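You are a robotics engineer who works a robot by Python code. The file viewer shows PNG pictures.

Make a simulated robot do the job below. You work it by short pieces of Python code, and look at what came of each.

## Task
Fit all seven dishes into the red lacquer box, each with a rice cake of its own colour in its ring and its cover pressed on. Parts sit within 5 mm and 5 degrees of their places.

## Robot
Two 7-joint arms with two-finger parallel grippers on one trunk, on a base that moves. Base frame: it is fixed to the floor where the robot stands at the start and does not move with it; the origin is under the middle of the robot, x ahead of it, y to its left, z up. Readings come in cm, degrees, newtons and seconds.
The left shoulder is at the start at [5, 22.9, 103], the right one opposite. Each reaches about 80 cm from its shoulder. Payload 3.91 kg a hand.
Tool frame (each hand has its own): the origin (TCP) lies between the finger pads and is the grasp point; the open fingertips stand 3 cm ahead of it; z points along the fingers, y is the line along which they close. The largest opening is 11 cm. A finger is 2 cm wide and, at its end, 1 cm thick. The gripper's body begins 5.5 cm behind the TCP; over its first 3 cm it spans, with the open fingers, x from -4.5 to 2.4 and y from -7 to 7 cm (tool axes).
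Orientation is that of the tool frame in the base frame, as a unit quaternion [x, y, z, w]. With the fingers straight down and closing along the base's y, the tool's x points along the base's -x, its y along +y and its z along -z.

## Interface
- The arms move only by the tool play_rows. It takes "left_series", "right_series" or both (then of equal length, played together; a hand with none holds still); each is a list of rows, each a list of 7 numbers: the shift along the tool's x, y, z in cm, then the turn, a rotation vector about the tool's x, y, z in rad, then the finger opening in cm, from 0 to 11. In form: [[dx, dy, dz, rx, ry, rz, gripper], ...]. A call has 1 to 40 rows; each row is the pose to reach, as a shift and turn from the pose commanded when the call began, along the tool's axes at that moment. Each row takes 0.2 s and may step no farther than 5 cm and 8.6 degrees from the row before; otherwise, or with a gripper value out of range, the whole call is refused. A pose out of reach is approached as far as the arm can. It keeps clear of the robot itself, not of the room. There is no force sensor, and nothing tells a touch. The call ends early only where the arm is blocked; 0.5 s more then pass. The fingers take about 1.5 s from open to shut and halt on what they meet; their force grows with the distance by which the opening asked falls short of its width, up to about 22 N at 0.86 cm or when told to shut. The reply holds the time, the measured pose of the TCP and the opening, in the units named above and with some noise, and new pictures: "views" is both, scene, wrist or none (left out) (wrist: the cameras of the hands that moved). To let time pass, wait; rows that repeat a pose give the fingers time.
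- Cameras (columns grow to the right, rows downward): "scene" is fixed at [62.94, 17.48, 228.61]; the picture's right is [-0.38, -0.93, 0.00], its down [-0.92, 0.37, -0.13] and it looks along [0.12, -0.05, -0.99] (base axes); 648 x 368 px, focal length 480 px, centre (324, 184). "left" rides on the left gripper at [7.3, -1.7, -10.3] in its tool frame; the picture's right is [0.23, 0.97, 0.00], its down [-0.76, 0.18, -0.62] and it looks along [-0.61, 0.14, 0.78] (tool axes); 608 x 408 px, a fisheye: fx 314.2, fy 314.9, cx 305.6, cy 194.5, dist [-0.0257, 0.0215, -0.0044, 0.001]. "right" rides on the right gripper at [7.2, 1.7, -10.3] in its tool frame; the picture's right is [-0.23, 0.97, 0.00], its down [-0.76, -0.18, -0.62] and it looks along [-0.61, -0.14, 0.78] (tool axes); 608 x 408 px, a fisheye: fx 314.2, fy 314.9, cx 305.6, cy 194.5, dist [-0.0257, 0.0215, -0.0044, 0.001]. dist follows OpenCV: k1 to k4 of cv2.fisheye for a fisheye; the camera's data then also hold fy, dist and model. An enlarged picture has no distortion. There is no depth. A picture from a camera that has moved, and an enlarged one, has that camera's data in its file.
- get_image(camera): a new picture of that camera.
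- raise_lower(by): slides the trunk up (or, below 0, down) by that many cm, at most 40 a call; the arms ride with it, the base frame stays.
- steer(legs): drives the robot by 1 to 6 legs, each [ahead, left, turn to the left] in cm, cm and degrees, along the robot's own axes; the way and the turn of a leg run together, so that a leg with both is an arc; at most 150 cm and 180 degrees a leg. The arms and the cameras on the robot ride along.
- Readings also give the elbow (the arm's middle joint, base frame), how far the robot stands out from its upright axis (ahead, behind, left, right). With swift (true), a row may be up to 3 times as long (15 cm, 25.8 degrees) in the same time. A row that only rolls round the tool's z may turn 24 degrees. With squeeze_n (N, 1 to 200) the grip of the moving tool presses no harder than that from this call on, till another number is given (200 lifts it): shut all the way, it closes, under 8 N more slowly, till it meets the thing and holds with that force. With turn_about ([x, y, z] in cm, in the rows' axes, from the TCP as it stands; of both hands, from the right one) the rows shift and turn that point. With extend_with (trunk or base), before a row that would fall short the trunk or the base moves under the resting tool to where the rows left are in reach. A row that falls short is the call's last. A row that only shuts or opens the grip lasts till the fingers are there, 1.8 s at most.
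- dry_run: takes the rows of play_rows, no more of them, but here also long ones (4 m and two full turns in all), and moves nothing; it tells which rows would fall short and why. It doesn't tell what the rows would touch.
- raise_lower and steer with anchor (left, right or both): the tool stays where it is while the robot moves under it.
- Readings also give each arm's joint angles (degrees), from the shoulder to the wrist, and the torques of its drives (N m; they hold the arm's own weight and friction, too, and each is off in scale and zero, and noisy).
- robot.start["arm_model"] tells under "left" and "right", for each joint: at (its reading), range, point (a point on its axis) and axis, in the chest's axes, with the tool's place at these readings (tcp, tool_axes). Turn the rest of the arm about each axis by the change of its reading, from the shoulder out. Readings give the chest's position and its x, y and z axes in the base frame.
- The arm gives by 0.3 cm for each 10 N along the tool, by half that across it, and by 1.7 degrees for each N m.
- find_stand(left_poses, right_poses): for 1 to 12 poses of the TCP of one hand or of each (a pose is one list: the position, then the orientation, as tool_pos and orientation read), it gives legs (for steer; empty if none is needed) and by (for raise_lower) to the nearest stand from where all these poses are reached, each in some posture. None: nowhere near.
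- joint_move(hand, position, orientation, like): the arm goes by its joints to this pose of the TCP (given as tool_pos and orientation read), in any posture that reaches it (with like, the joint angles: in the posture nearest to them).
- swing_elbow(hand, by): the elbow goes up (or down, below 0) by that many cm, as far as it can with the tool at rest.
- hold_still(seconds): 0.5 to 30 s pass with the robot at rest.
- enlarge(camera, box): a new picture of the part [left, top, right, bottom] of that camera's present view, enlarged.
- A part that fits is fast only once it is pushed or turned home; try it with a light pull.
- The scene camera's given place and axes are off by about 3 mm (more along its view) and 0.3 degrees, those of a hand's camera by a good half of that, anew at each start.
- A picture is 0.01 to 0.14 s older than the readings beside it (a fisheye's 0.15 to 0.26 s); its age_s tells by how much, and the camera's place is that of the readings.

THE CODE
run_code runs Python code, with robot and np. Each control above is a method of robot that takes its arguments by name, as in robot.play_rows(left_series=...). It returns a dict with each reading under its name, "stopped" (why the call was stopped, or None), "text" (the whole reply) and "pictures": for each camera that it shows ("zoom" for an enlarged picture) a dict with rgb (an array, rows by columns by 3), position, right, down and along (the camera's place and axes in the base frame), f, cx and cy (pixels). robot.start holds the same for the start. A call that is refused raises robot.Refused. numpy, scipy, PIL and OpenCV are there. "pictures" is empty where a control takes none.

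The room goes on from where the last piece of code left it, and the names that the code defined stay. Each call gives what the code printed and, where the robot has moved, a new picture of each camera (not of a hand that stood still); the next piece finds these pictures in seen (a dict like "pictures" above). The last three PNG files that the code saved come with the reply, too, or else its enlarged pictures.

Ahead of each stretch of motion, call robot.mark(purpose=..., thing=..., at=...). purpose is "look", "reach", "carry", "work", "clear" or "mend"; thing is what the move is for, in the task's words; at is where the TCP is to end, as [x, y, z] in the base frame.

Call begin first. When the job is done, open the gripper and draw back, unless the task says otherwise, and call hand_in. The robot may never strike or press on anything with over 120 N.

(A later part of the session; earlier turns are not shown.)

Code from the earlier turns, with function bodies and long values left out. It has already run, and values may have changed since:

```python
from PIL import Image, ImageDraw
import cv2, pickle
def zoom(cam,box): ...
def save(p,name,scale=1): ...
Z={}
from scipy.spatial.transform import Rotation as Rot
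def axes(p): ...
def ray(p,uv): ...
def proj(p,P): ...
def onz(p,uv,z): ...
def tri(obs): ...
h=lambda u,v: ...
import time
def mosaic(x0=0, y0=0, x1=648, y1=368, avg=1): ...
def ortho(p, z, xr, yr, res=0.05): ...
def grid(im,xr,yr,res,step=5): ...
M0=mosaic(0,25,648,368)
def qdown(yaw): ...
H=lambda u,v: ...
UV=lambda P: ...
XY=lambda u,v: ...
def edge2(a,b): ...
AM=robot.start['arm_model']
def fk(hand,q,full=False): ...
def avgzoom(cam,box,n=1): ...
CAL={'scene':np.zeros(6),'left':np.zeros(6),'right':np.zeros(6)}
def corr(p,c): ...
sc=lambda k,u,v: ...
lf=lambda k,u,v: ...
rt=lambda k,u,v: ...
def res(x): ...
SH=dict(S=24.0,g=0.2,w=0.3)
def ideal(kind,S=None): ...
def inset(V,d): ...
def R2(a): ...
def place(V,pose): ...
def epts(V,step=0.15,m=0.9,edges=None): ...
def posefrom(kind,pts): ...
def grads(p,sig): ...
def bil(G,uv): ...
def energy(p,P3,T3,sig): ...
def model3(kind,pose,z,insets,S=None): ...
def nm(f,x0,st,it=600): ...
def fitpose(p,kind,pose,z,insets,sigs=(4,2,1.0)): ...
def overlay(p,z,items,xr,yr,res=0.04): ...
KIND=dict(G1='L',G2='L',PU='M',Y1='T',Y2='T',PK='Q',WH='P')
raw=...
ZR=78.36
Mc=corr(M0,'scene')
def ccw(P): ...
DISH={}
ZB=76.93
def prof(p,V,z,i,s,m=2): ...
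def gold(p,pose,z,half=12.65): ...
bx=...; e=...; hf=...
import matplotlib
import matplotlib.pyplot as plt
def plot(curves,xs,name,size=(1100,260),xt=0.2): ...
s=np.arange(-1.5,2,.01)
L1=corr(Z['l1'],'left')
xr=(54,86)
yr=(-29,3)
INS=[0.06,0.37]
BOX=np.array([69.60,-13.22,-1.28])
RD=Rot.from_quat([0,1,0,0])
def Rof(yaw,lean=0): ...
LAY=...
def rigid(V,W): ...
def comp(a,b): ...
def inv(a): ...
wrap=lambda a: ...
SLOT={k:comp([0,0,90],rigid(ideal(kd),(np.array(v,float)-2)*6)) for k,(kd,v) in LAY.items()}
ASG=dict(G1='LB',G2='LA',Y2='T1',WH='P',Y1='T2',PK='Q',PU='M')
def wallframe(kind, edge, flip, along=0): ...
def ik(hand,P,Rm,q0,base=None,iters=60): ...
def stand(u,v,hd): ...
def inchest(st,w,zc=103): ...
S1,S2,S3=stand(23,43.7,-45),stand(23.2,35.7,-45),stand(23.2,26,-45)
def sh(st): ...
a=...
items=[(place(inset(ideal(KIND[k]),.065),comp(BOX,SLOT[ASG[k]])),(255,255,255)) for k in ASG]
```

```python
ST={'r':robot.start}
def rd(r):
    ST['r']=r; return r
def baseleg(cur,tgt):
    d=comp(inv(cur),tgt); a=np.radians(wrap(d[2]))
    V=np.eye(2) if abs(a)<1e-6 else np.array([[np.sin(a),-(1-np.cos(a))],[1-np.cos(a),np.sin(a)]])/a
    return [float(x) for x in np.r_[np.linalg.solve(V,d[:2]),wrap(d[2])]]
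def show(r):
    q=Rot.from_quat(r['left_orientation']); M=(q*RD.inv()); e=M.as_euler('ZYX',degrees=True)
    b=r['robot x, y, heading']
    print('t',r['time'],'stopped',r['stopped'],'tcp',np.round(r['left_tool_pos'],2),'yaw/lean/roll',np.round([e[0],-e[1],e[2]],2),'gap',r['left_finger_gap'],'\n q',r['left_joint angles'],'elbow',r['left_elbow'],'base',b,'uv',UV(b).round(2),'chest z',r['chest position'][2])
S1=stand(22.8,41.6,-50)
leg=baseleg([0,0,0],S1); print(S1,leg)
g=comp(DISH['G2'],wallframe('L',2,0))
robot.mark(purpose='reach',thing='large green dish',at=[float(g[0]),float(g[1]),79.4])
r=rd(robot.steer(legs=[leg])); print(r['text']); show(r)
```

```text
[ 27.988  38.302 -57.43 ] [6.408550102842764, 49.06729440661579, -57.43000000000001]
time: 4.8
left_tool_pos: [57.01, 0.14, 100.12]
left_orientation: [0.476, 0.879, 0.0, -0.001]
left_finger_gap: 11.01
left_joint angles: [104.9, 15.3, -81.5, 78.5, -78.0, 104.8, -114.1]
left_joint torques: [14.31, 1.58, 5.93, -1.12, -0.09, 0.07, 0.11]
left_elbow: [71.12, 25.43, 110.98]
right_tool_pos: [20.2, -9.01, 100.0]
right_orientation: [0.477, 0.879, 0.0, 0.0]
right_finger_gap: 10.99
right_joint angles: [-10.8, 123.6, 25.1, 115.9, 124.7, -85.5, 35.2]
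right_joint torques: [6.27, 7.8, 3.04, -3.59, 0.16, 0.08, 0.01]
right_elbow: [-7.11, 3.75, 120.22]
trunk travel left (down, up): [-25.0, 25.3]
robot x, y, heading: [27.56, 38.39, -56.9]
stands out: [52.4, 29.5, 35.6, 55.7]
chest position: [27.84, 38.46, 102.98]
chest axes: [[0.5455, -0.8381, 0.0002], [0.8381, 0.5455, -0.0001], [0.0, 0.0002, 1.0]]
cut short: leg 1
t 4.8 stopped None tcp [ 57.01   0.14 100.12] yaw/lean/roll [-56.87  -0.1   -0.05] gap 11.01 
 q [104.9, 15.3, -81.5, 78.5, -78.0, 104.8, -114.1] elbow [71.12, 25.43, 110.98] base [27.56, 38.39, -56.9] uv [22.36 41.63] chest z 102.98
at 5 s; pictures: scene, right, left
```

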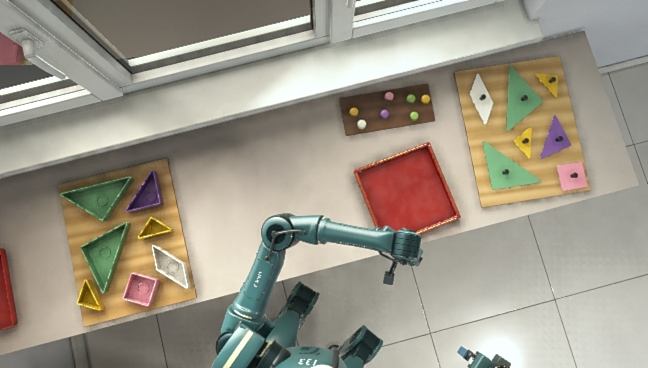

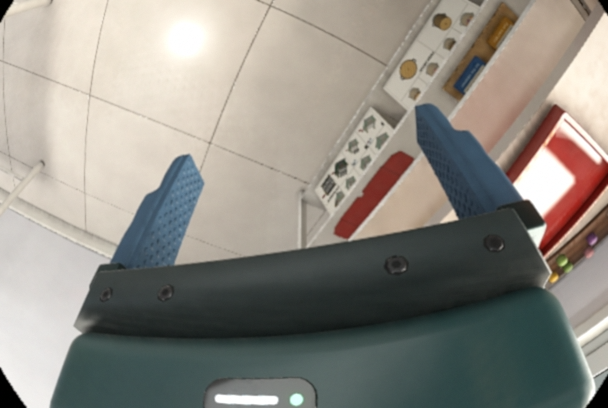

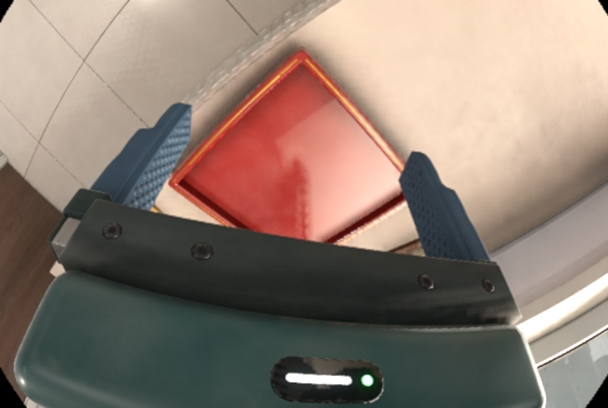

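```python
print({k:v for k,v in r.items() if k not in ('pictures','text') and 'left' not in k and 'right' not in k})
_maps={}
def hand(cam='left',sc=3,tiles=None):
    # sharp fisheye picture put together from enlarged tiles
    tiles=tiles or [[x,y,x+170,y+170] for y in (0,120) for x in (20,153,286,418)]
    W,Hh=608*sc,408*sc
    base=dict(position=np.zeros(3),right=[1,0,0],down=[0,1,0],along=[0,0,1],f=314.2*sc,fy=314.9*sc,cx=305.6*sc,cy=194.5*sc,dist=np.array([-0.0257,0.0215,-0.0044,0.001]),model='fisheye')
    if sc not in _maps:
        U,V=np.meshgrid(np.arange(W)+.5,np.arange(Hh)+.5); d=ray(base,np.c_[U.ravel(),V.ravel()])
        _maps[sc]=((d[:,0]/d[:,2]).reshape(Hh,W).astype(np.float32),(d[:,1]/d[:,2]).reshape(Hh,W).astype(np.float32))
    mx,my=_maps[sc]; M=np.zeros((Hh,W,3),np.float32); Wt=np.zeros((Hh,W),np.float32); ps=[]
    for b in tiles:
        p=zoom(cam,b); ps.append(p); u=mx*np.float32(p['f'])+np.float32(p['cx']-.5); v=my*np.float32(p['f'])+np.float32(p['cy']-.5)
        hh,ww=p['rgb'].shape[:2]
        w=np.clip(np.minimum(np.minimum(u,ww-1-u),np.minimum(v,hh-1-v))/60,0,1)**2
        M+=cv2.remap(p['rgb'],u,v,cv2.INTER_CUBIC).astype(np.float32)*w[...,None]; Wt+=w
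    q=dict(base); 
    for k in ('position','right','down','along'): q[k]=np.mean([p[k] for p in ps],0)
    q['spread']=np.std([p['position'] for p in ps],0)
    q['rgb']=np.clip(M/np.maximum(Wt,1e-6)[...,None],0,255).astype(np.uint8); q['valid']=Wt>0.05; q['_g']={}
    return q
t=time.time(); HV={}; HV['a']=hand(); print(time.time()-t,HV['a']['spread'],HV['a']['position'])
save(HV['a']['rgb'][:950],'a.png')
Z['rcake']=zoom('right',[535,215,608,295]); save(Z['rcake'],'b.png',2)
for i in range(3):
    g=robot.get_image(camera='left'); print(g.get('left_tool_pos'),g['pictures']['left']['position'],g.get('time'))
```

```text
{'stopped': None, 'time': 4.8, 'robot x, y, heading': [27.56, 38.39, -56.9], 'stands out': [52.4, 29.5, 35.6, 55.7], 'chest position': [27.84, 38.46, 102.98], 'chest axes': [[0.5455, -0.8381, 0.0002], [0.8381, 0.5455, -0.0001], [0.0, 0.0002, 1.0]], 'cut short': 'leg 1'}
11.19959282875061 [0. 0. 0.] [ 51.54   5.31 110.45]
None [ 51.54   5.31 110.45] None
None [ 51.54   5.31 110.45] None
None [ 51.54   5.31 110.45] None
at 5 s; pictures: a.png, b.png
```

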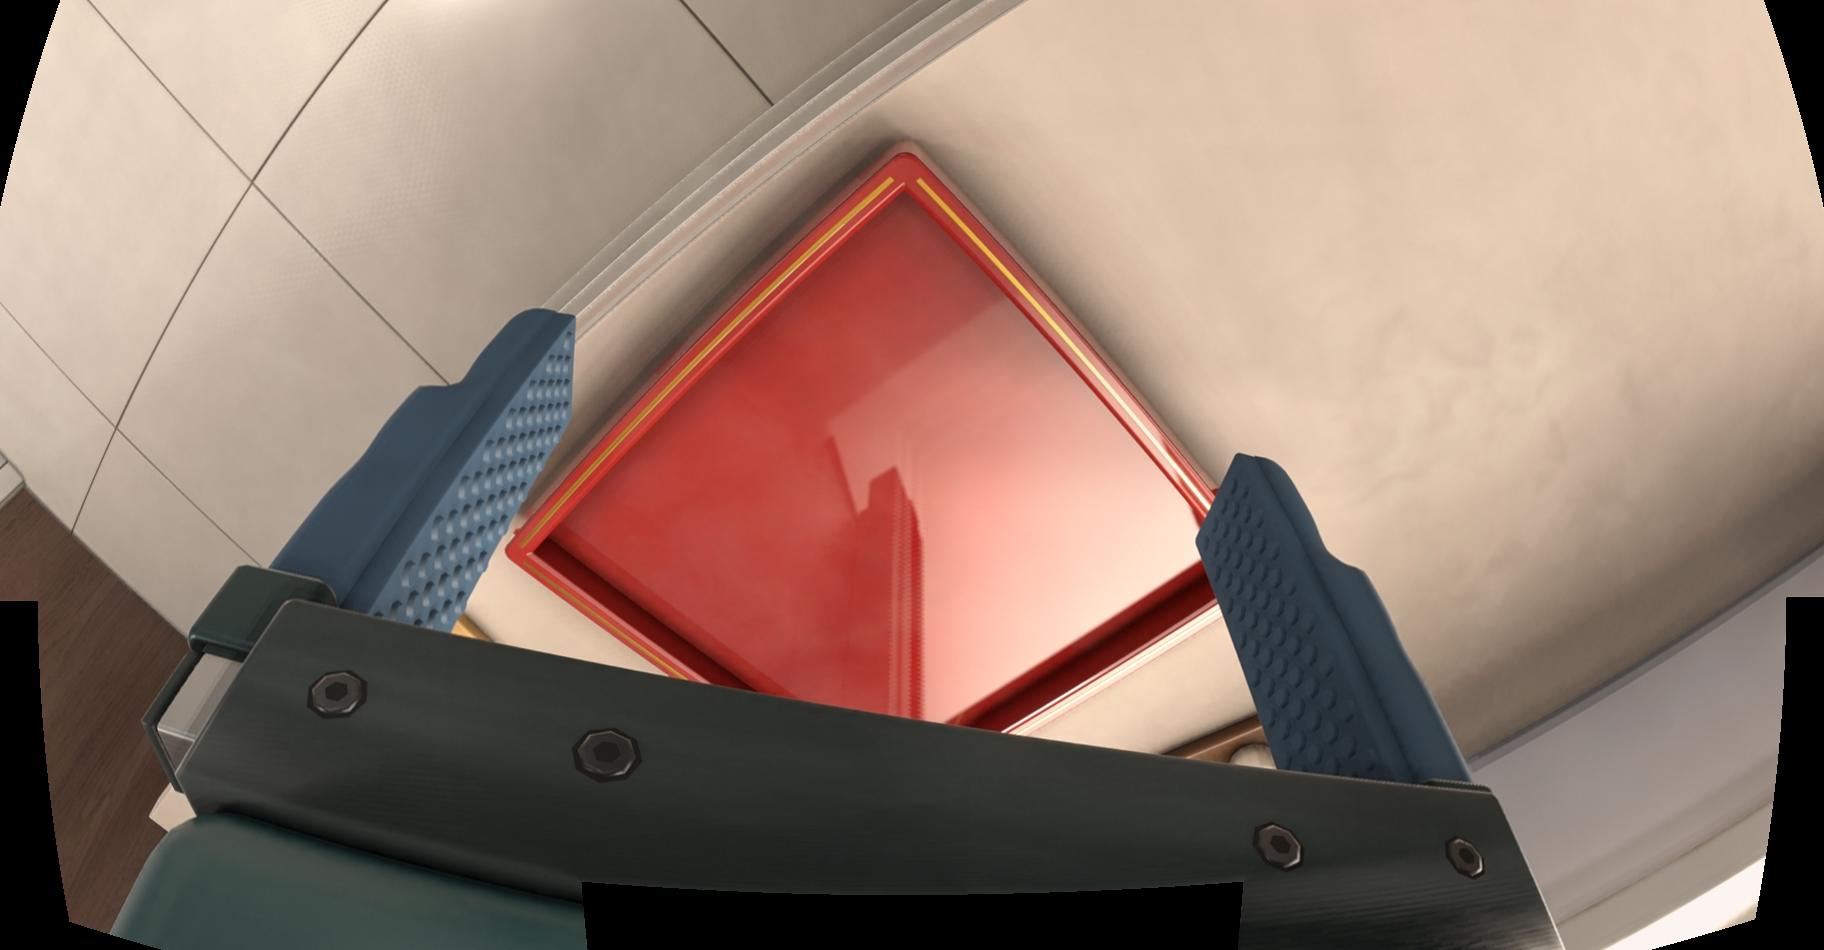

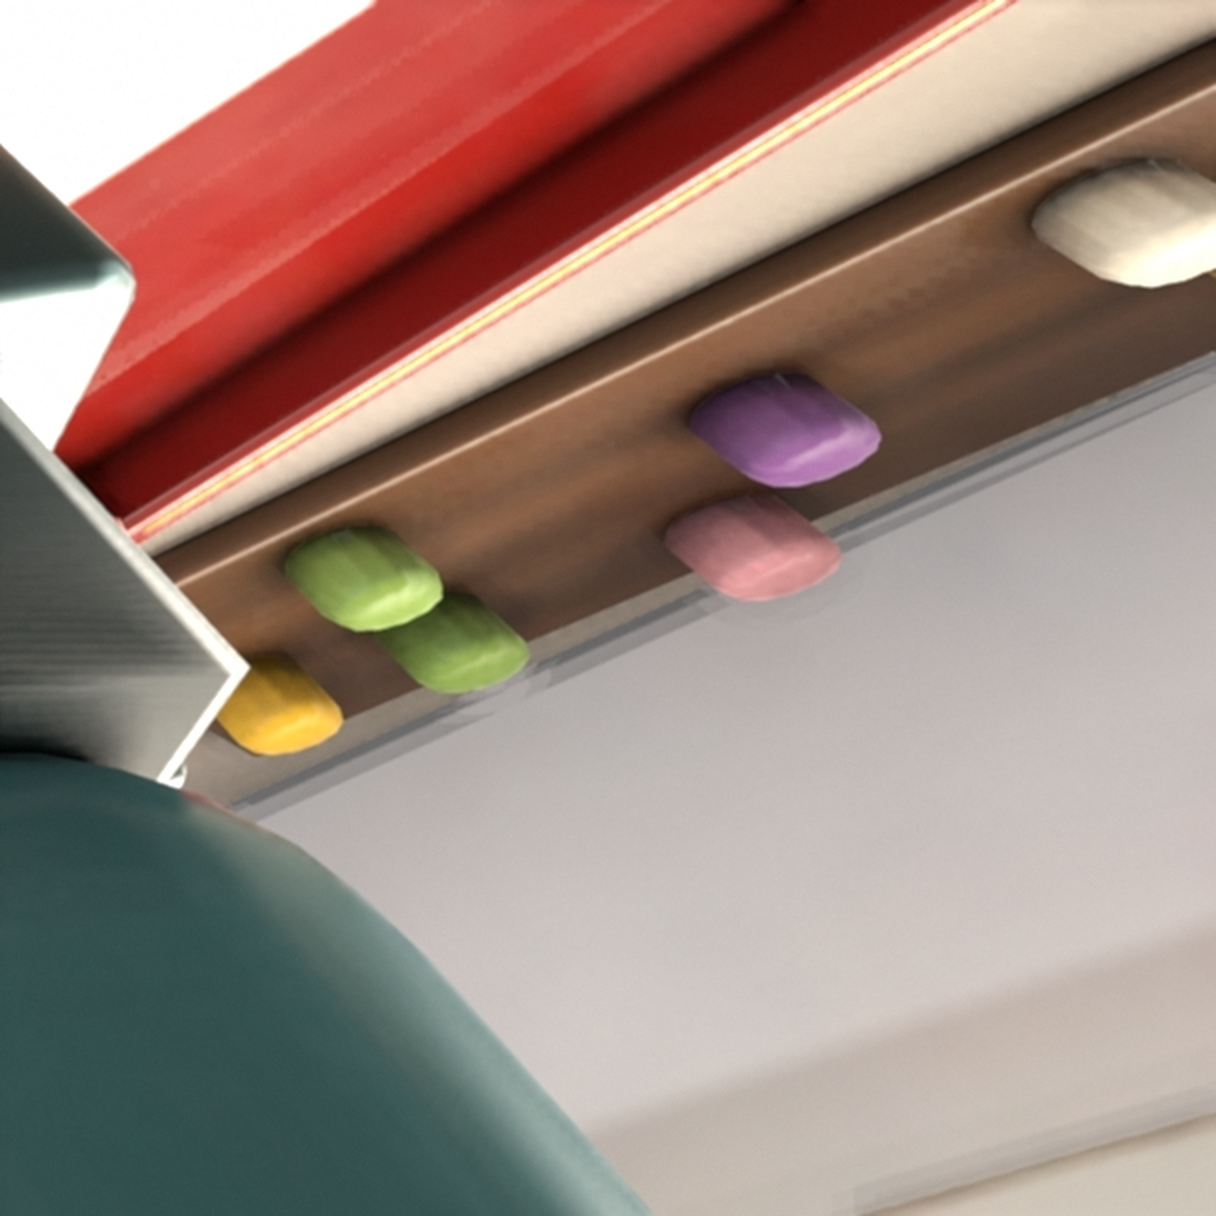

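```python
def toolpose(r): return np.array(r['left_tool_pos']),Rot.from_quat(r['left_orientation']).as_matrix()
ms=[]
for rr in (robot.start,r):
    P,T=toolpose(rr); p=rr['pictures']['left']
    ms.append(np.r_[(p['position']-P)@T,(axes(p)@T).ravel()])
print(np.array(ms))
mt=np.mean(ms,0); MNT=dict(position=mt[:3],right=mt[3:6],down=mt[6:9],along=mt[9:12])
def intool(p,c='left'): 
    q=dict(p); q.update(MNT); return corr(q,c)
pt=intool(HV['a'],np.zeros(6))
tips=np.array([[1,-5.5,3],[-1,-5.5,3],[1,5.5,3],[-1,5.5,3]]); obs=np.array([[575.5,316],[573.5,421],[1238,453],[1196,541]])
print(proj(pt,tips)); 
for o,y in zip(obs,tips[:,1]):
    d=ray(pt,o)[0]; print(pt['position']+d*(y-pt['position'][1])/d[1], onz(pt,o,3))
a=corr(HV['a'],'left')
xr=(52,86);yr=(-30,4)
save(overlay(a,ZB,[(place(ideal('B',d),BOX),(0,0,255)) for d in (24.1,25.35)],xr,yr,0.03),'a.png')
im=HV['a']['rgb']; save(np.hstack([im[280:480,480:640],im[420:620,1160:1320]]),'b.png',4)
```

```text
Traceback (most recent call last):
  File "code20", line 5, in <module>
    P,T=toolpose(rr); p=rr['pictures']['left']
                        ~~~~~~~~~~~~~~^^^^^^^^
KeyError: 'left'
at 5 s; pictures: none, as the robot has not moved
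```

```python
ms=[]
for rr,p in ((robot.start,robot.start['pictures']['left']),(r,HV['a'])):
    P,T=toolpose(rr)
    ms.append(np.r_[(p['position']-P)@T,(axes(p)@T).ravel()])
print(np.array(ms))
mt=np.mean(ms,0); MNT=dict(position=mt[:3],right=mt[3:6],down=mt[6:9],along=mt[9:12])
def intool(p,c='left'): 
    q=dict(p); q.update(MNT); return corr(q,c)
pt=intool(HV['a'],np.zeros(6))
tips=np.array([[1,-5.5,3],[-1,-5.5,3],[1,5.5,3],[-1,5.5,3]]); obs=np.array([[575.5,316],[573.5,421],[1238,453],[1196,541]])
print(proj(pt,tips)); 
for o,y in zip(obs,tips[:,1]):
    d=ray(pt,o)[0]; print(pt['position']+d*(y-pt['position'][1])/d[1], onz(pt,o,3))
a=corr(HV['a'],'left')
xr=(52,86);yr=(-30,4)
save(overlay(a,ZB,[(place(ideal('B',d),BOX),(0,0,255)) for d in (24.1,25.35)],xr,yr,0.03),'a.png')
im=HV['a']['rgb']; save(np.hstack([im[280:480,480:640],im[420:620,1160:1320]]),'b.png',4)
```

```text
[[  7.393  -1.585 -10.323   0.227   0.974   0.     -0.762   0.178  -0.623  -0.607   0.141   0.782]
 [  7.337  -1.765 -10.315   0.226   0.974  -0.002  -0.761   0.176  -0.625  -0.608   0.143   0.781]]
[[ 587.1    319.414]
 [ 581.383  427.349]
 [1241.074  454.618]
 [1197.506  546.277]]
[ 1.342 -5.5    2.342] [[ 1.029 -5.699  3.   ]]
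[-0.599 -5.5    2.511] [[-0.902 -5.646  3.   ]]
[0.954 5.5   3.127] [[1.015 5.432 3.   ]]
[-0.985  5.5    3.142] [[-0.897  5.424  3.   ]]
at 5 s; pictures: a.png, b.png
```

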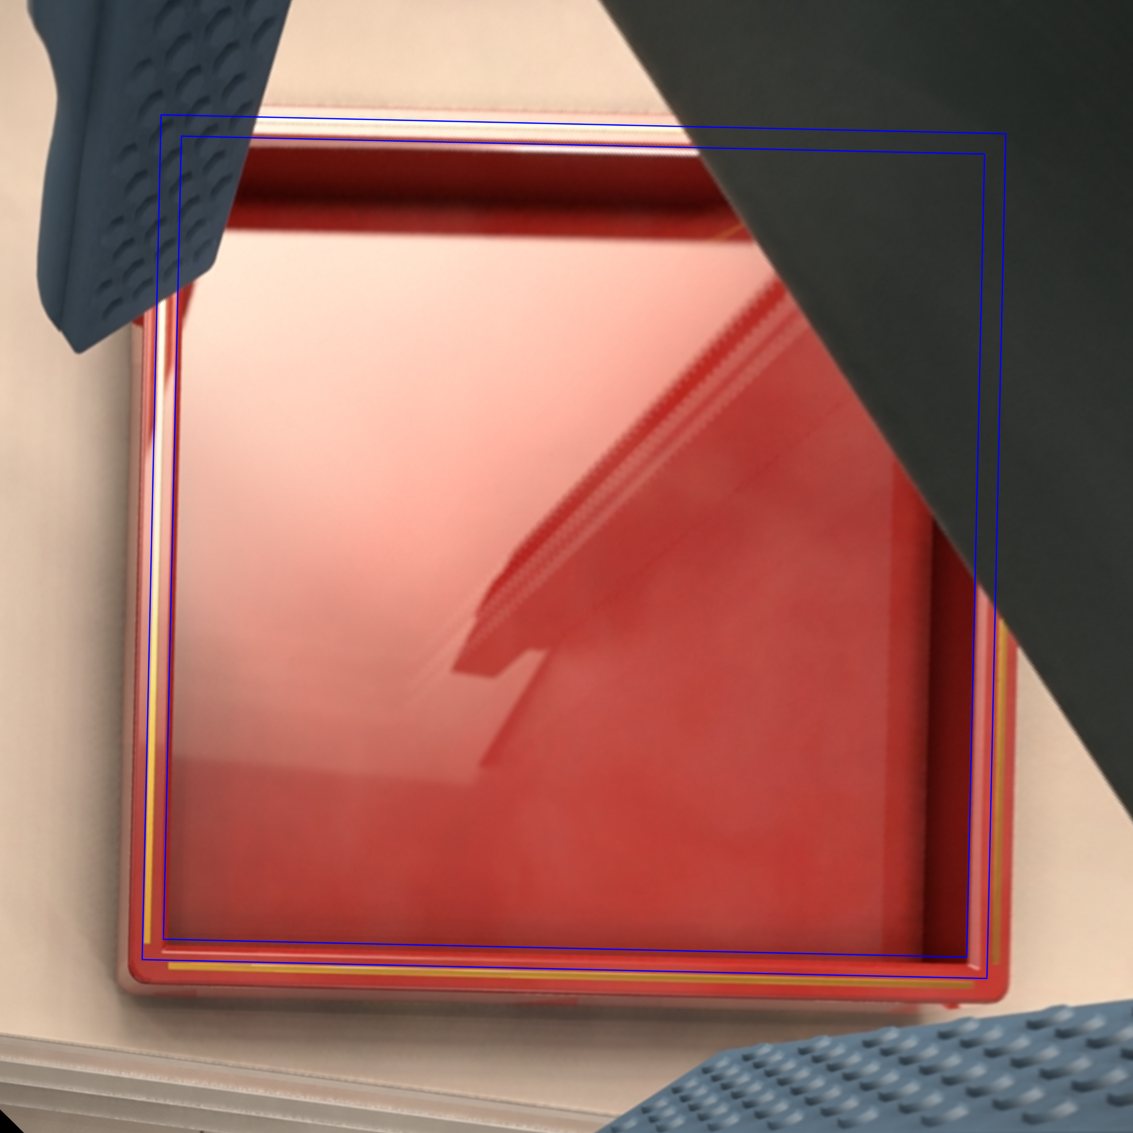

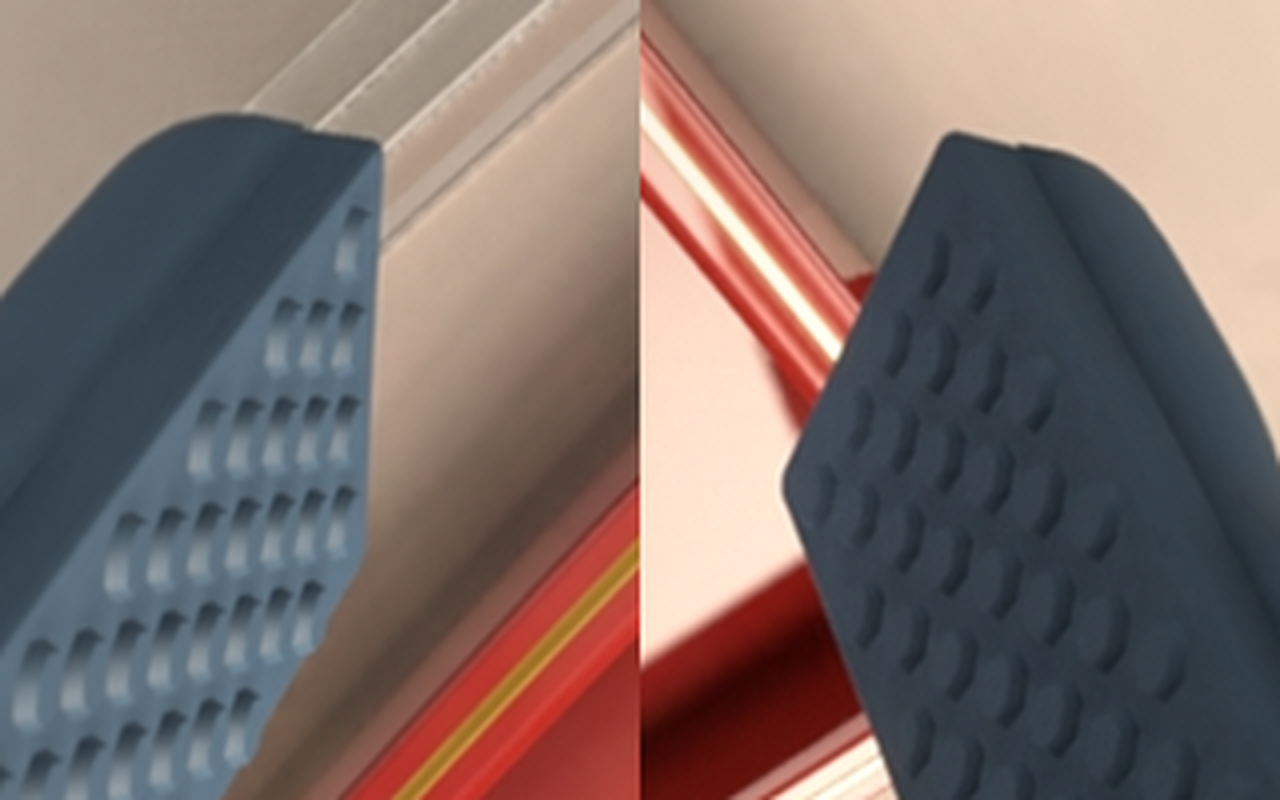

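```python
def cur_from(r):
    e=(Rot.from_quat(r['left_orientation'])*RD.inv()).as_euler('ZYX',degrees=True)
    return np.r_[r['left_tool_pos'],e[0],-e[1],r['left_finger_gap']]
CMD={'w':cur_from(r)}; CMD['w'][4]=0; CMD['w'][5]=11.0
def path(ws,v=4.0,wv=8.0,rad=6.0,acc=1.3,vend=0.5):
    # ws: waypoints (x,y,z,yaw,lean,grip); rounded corners, eased ends; returns one pose per row
    W=np.vstack([CMD['w'],np.array(ws,float)]); pts=[W[0]]
    def seg(a,b,n=60): return [a+(b-a)*t for t in np.linspace(0,1,n)[1:]]
    last=W[0]
    for i in range(1,len(W)-1):
        la=np.linalg.norm(W[i,:3]-W[i-1,:3])+1e-9; lb=np.linalg.norm(W[i+1,:3]-W[i,:3])+1e-9
        rr=rad[i-1] if np.ndim(rad) else rad
        A=W[i]+(W[i-1]-W[i])*min(rr/la,.5 if i>1 else .9); B=W[i]+(W[i+1]-W[i])*min(rr/lb,.5 if i<len(W)-2 else .9)
        pts+=seg(last,A); pts+=[(1-t)**2*A+2*t*(1-t)*W[i]+t*t*B for t in np.linspace(0,1,40)[1:]]; last=B
    pts+=seg(last,W[-1]); pts=np.array(pts); d=np.diff(pts,axis=0)
    ds=np.maximum(np.linalg.norm(d[:,:3],axis=1),np.hypot(d[:,3],d[:,4])*v/wv)+1e-9; s=np.r_[0,np.cumsum(ds)]; L=s[-1]
    n=1
    while True:
        st=np.minimum(v,np.minimum(acc*(np.arange(n)+.6),vend+acc*.8*np.arange(n)[::-1]))
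        if st.sum()>=L: break
        n+=1
    ss=np.cumsum(st)*L/st.sum()
    return np.array([np.interp(ss,s,pts[:,j]) for j in range(6)]).T
def torows(ps):
    w0=CMD['w']; R0=Rof(w0[3],w0[4])
    return [[float(x) for x in np.r_[R0.inv().apply(p[:3]-w0[:3]),(R0.inv()*Rof(p[3],p[4])).as_rotvec(),np.clip(p[5],0,11)]] for p in ps]
LOG=[]
def play(ps,quiet=False,**kw):
    ps=np.array(ps,float)
    for i in range(0,len(ps),40):
        r=rd(robot.play_rows(left_series=torows(ps[i:i+40]),**kw)); CMD['w']=ps[i:i+40][-1].copy()
        extra={k:v for k,v in r.items() if k not in robot.start}
        if r['stopped'] or extra: print('!!',r['stopped'],extra); 
        if r['stopped']: print(r['text']); show(r); raise RuntimeError('stopped')
    LOG.append((CMD['w'].copy(),r))
    if not quiet: show(r); print(' cmd',CMD['w'].round(2),'err',(cur_from(r)-CMD['w'])[:3].round(2))
    return r
def dry(ps):
    d=robot.dry_run(left_series=torows(np.array(ps)[-40:] if len(ps)>40 else ps)); print('dry:',d['text']); return d
def W6(p,z,grip,lean=0,near=None):
    yaw=p[2] if near is None else near+wrap(p[2]-near)
    return np.array([p[0],p[1],z,yaw,lean,grip])
g=comp(DISH['G2'],wallframe('L',2,0)); print(g)
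ps=path([[80,38,95,20,0,5],W6(g,84.5,2.0)],rad=30,v=4.5); print(len(ps))
d=dry(list(ps)+[W6(g,79.4,2.0)]); print({k:v for k,v in d.items() if k not in('text','pictures')})
```

```text
[93.111 82.372 97.017]
25
dry: every row is in reach
{'stopped': None, 'every row is in reach': ''}
at 5 s; pictures: scene
```

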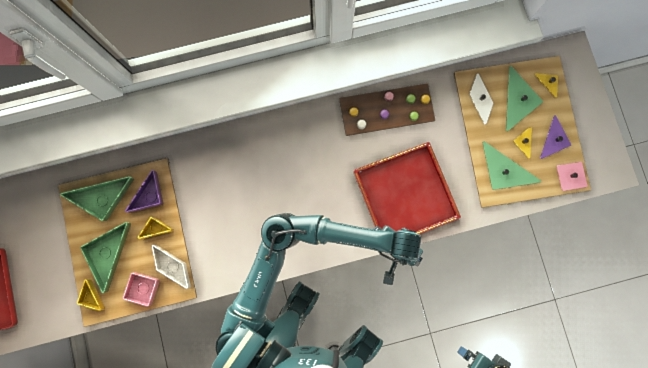

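```python
robot.mark(purpose='reach',thing='large green dish',at=[float(g[0]),float(g[1]),79.4])
r=play(ps)
HV['b']=hand(); save(HV['b']['rgb'][:850],'a.png')
P,T=toolpose(r); print((HV['b']['position']-P)@T,(HV['b']['position']-CMD['w'][:3])@Rof(*CMD['w'][3:5]).as_matrix())
b=corr(HV['b'],'left')
save(overlay(b,ZR,[(place(inset(ideal(KIND[k]),d),DISH[k]),(255,0,0)) for k in DISH for d in INS],(70,114),(60,100),0.04),'b.png')
```

```text
!! None {"left joints allow a turn about the tool's z of": [70.0, -270.0]}
t 10.3 stopped None tcp [93.05 82.49 84.53] yaw/lean/roll [97.22 -0.06  0.41] gap 2.04 
 q [86.5, 122.9, -89.8, 53.7, -86.8, 89.1, -95.0] elbow [64.04, 74.18, 104.05] base [27.56, 38.39, -56.9] uv [22.36 41.63] chest z 103.11
 cmd [93.11 82.37 84.5  97.02  0.    2.  ] err [-0.06  0.12  0.03]
[  7.106  -1.597 -10.395] [  6.966  -1.651 -10.42 ]
at 10 s; pictures: scene, left, a.png, b.png
```

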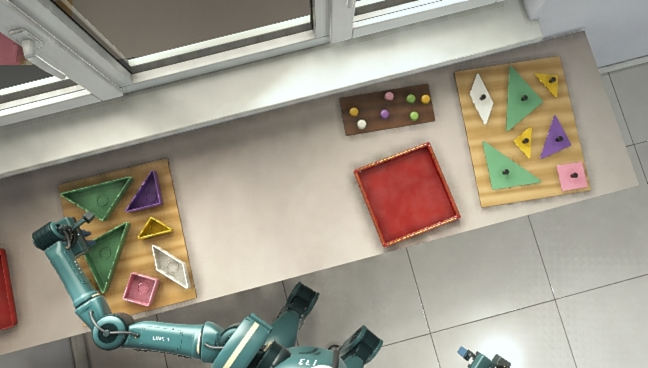

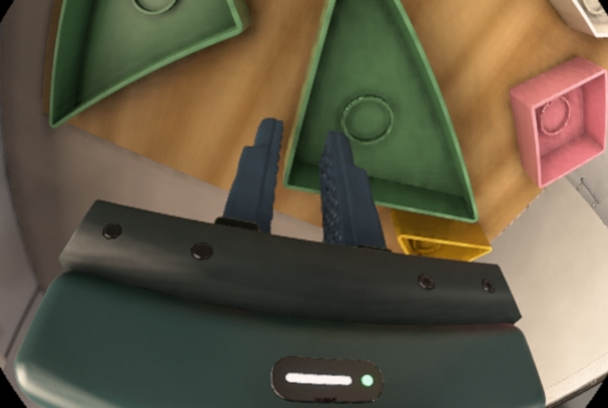

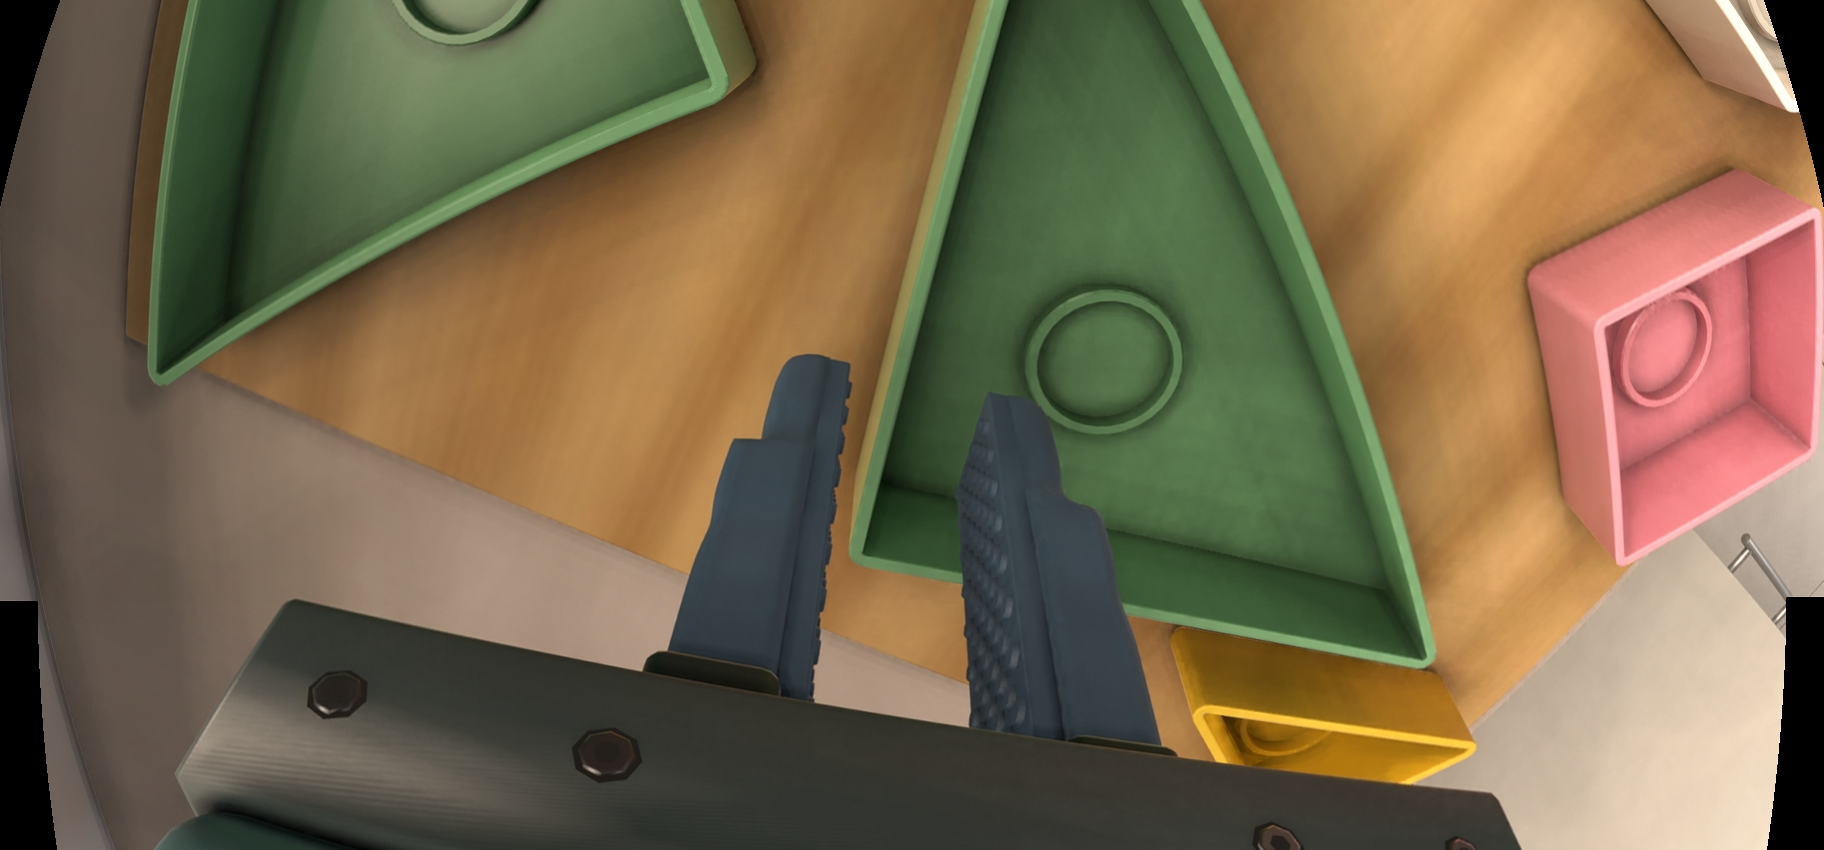

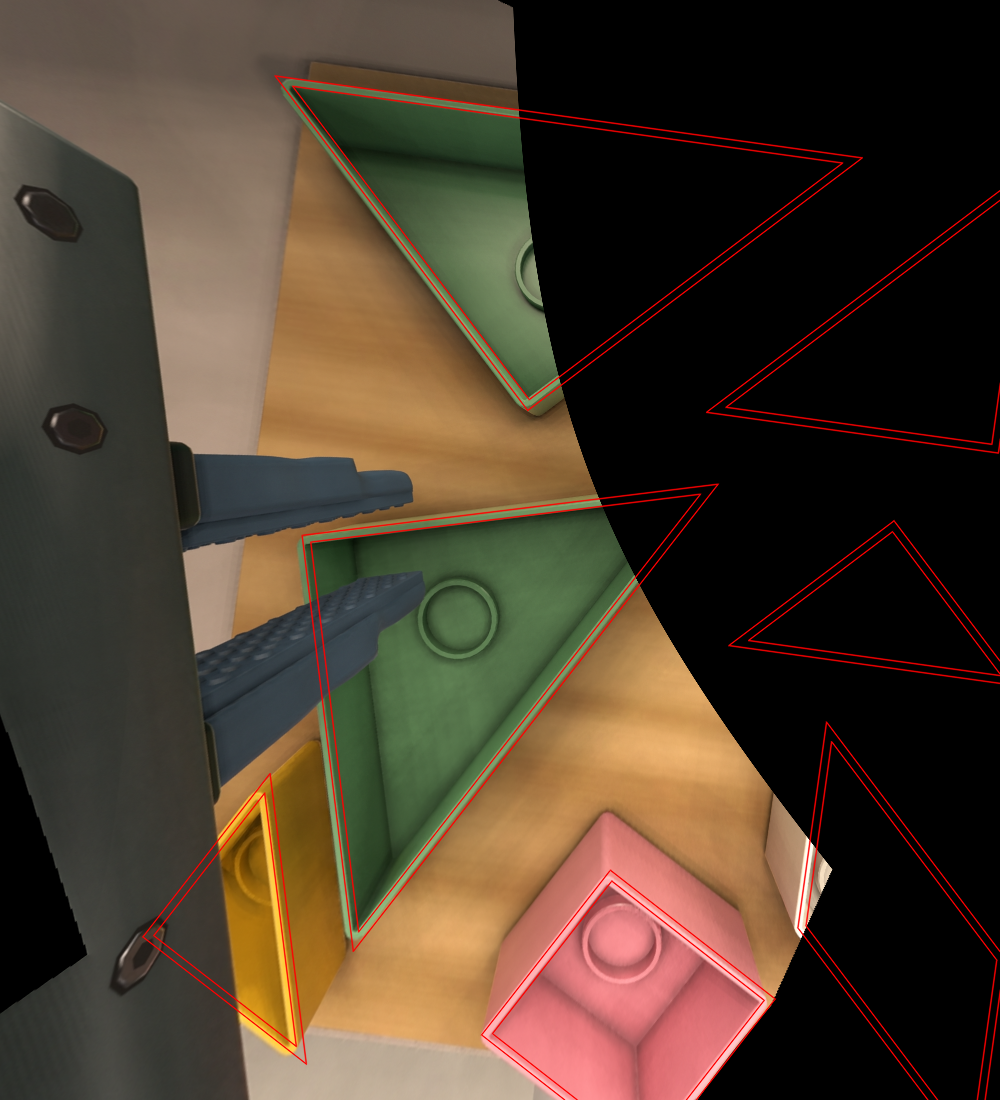

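```python
rng=np.random.default_rng(0)
def prism(V,z0,z1,step=0.5):
    P=[]
    for i in range(len(V)):
        a,b=V[i],V[(i+1)%len(V)]; P.append(a+np.linspace(0,1,int(np.linalg.norm(b-a)/step)+2)[:,None]*(b-a))
    P=np.vstack(P); return np.vstack([np.c_[P,np.full(len(P),z)] for z in np.linspace(z0,z1,4)])
def hull(m,p,P3,val=0,grow=8):
    c=(P3-p['position'])@axes(p).T; ok=c[:,2]>0.5
    uv=c[ok,:2]/c[ok,2:]; 
    if len(uv)<3: return
    idx=cv2.convexHull(uv.astype(np.float32),returnPoints=False)[:,0]; Q=P3[ok][idx]
    Q=np.vstack([Q[i]+np.linspace(0,1,12)[:,None]*(Q[(i+1)%len(Q)]-Q[i]) for i in range(len(Q))])
    pl=np.clip(proj(p,Q),-5000,9000).astype(np.int32); cv2.fillPoly(m,[pl],val); cv2.polylines(m,[pl],True,val,2*grow)
def rect(x0,x1,y0,y1): return np.array([[x0,y0],[x1,y0],[x1,y1],[x0,y1]],float)
def handmask(p,gap):
    m=cv2.erode(p['valid'].astype(np.uint8),np.ones((25,25),np.uint8)); m[:6]=0; m[:,:6]=0; m[:,-6:]=0
    cv2.fillPoly(m,[np.array([(0,900),(140,800),(165,765),(282,585),(600,655),(900,705),(1200,745),(1505,778),(1600,1000),(1600,1224),(0,1224)])],0)
    t=intool(p)
    for s in (1,-1):
        hull(m,t,prism(rect(-1.05,1.05,s*(gap/2-.05),s*(gap/2+1.1)),0,3.05)); hull(m,t,prism(rect(-1.2,1.2,s*(gap/2-.05),s*(gap/2+1.75)),-5.5,1.0)); hull(m,t,prism(rect(-1.6,1.6,s*(gap/2),s*(gap/2+2.3)),-5.6,-4))
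    return m
def vis(m,p,P3):
    uv=proj(p,P3); c=(P3-p['position'])@axes(p)[2]; i=np.round(uv[:,1]).astype(int); j=np.round(uv[:,0]).astype(int)
    ok=(c>0)&(i>=0)&(j>=0)&(i<m.shape[0])&(j<m.shape[1]); o=np.zeros(len(P3),bool); o[ok]=m[i[ok],j[ok]]>0; return o
def rig6(x,c):
    Rm=Rot.from_rotvec(np.radians(x[3:6])).as_matrix(); return lambda P,T:((P-c)@Rm.T+c+x[:3],T@Rm.T)
def edgefit(p,fn,sd,sig=2.0,rng_px=45,prior=0.004,wt=None,n=6000,fine=1.3):
    # fn(x)->(points,tangents); x near 0 with spread sd; global search on tabled responses, then exact refinement
    sd=np.array(sd,float); k=len(sd); x=np.zeros(k); P,T=fn(x); uv=proj(p,P); t=proj(p,P+.05*T)-uv; t/=np.linalg.norm(t,axis=1)[:,None]; nn=np.c_[-t[:,1],t[:,0]]
    wt=np.ones(len(P)) if wt is None else wt; wt=wt/wt.sum()
    J=np.array([((proj(p,fn(np.eye(k)[j]*.02)[0])-uv)*nn).sum(1)/.02 for j in range(k)]).T
    s=np.arange(-rng_px,rng_px+1.); g=bil(grads(p,sig),(uv[:,None]+s[None,:,None]*nn[:,None]).reshape(-1,2)).reshape(len(P),len(s),6)
    Rr=np.sqrt(np.linalg.norm(g[...,:3]*nn[:,0,None,None]+g[...,3:]*nn[:,1,None,None],axis=2)+.5)
    sub=slice(None,None,max(1,len(P)//300)); Rs=Rr[sub]; Js=J[sub]; ws=wt[sub]/wt[sub].sum(); ar=np.arange(len(Rs))
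    def sc_(X):
        o=np.clip(np.round(X@Js.T).astype(int)+rng_px,0,2*rng_px); return Rs[ar[None],o]@ws-prior*((X/sd)**2).sum(1)
    X=rng.normal(size=(n,k))*sd
    for f in (.4,.25,.15,.1,.06,.04):
        v=sc_(X); top=X[np.argsort(-v)[:100]]; X=np.vstack([top,np.repeat(top,n//200,0)+rng.normal(size=(100*(n//200),k))*sd*f])
    x=X[np.argmax(sc_(X))]
    f=lambda x:-(energy(p,*fn(x),fine)@wt)+prior*((x/sd)**2).sum()
    for st in (.1,.04): x,v=nm(f,x,sd*st,900)
    return x,-v,float(Rr.mean(1)@wt)
def goldline(pose,z):
    return model3('B',pose,z,[-.115,.115],S=2*GH)
GH=12.68
def drawpts(p,sets,crop=850):
    im=p['rgb'].copy()
    for P,col in sets:
        for u,v in proj(p,P)-.5:
            if abs(u)<5000 and abs(v)<5000: cv2.circle(im,(int(u*16),int(v*16)),16,col,-1,cv2.LINE_AA,4)
    return im[:crop]
def staticfit(p,parts,mask,c,sd=(.2,.2,.15,.25,.25,.25)):
    P=np.vstack([a for a,b in parts]); T=np.vstack([b for a,b in parts]); ok=vis(mask,p,P); P,T=P[ok],T[ok]
    x,v,bg=edgefit(p,lambda x:rig6(x,c)(P,T),sd)
    return x,v,bg,rig6(x,c)(P,T)[0]
def fixcam(p,x,c):
    # the camera's pose in the model's world, given that the model seemed moved by x about c
    Rm=Rot.from_rotvec(np.radians(x[3:6])).as_matrix(); q=dict(p); q['position']=(p['position']-c-x[:3])@Rm+c
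    q['right'],q['down'],q['along']=axes(p)@Rm; return q
def toolfrom(p):
    m=intool(p); T=axes(p).T@axes(m); P=p['position']-T@m['position']; e=(Rot.from_matrix(T)*RD.inv()).as_euler('ZYX',degrees=True)
    return np.r_[P,e[0],-e[1],e[2]]
CAL['left']=np.zeros(6)
b=corr(HV['b'],'left'); m=handmask(b,2.0)
t=time.time(); c=b['position']
x,v,bg,Pf=staticfit(b,[model3(KIND[k],DISH[k],ZR,INS) for k in DISH],m,c); print(time.time()-t,x,v,bg)
im=drawpts(b,[(Pf,(255,0,0))]); im[m[:850]==0]//=2; save(im,'a.png')
bb=fixcam(b,x,c); print(toolfrom(bb),toolfrom(b),CMD['w'])
a=corr(HV['a'],'left'); m=handmask(a,11); c=a['position']
x,v,bg,Pf=staticfit(a,[goldline(BOX,ZB)],m,c,(.2,.2,.15,.1,.1,.2)); print(x,v,bg)
im=drawpts(a,[(Pf,(0,0,255))]); im[m[:850]==0]//=2; save(im,'b.png')
```

```text
1.7226312160491943 [-0.016  0.134 -0.074  0.127 -0.07   0.035] 5.118742471171384 2.2852011511974366
[92.96  82.587 84.668 97.281 -0.14   0.36 ] [92.952 82.742 84.606 97.315 -0.023  0.275] [93.111 82.372 84.5   97.017  0.     2.   ]
[-0.118 -0.649 -0.349 -0.058  0.121 -0.121] 5.284503059498391 2.921254628821801
at 10 s; pictures: a.png, b.png
```

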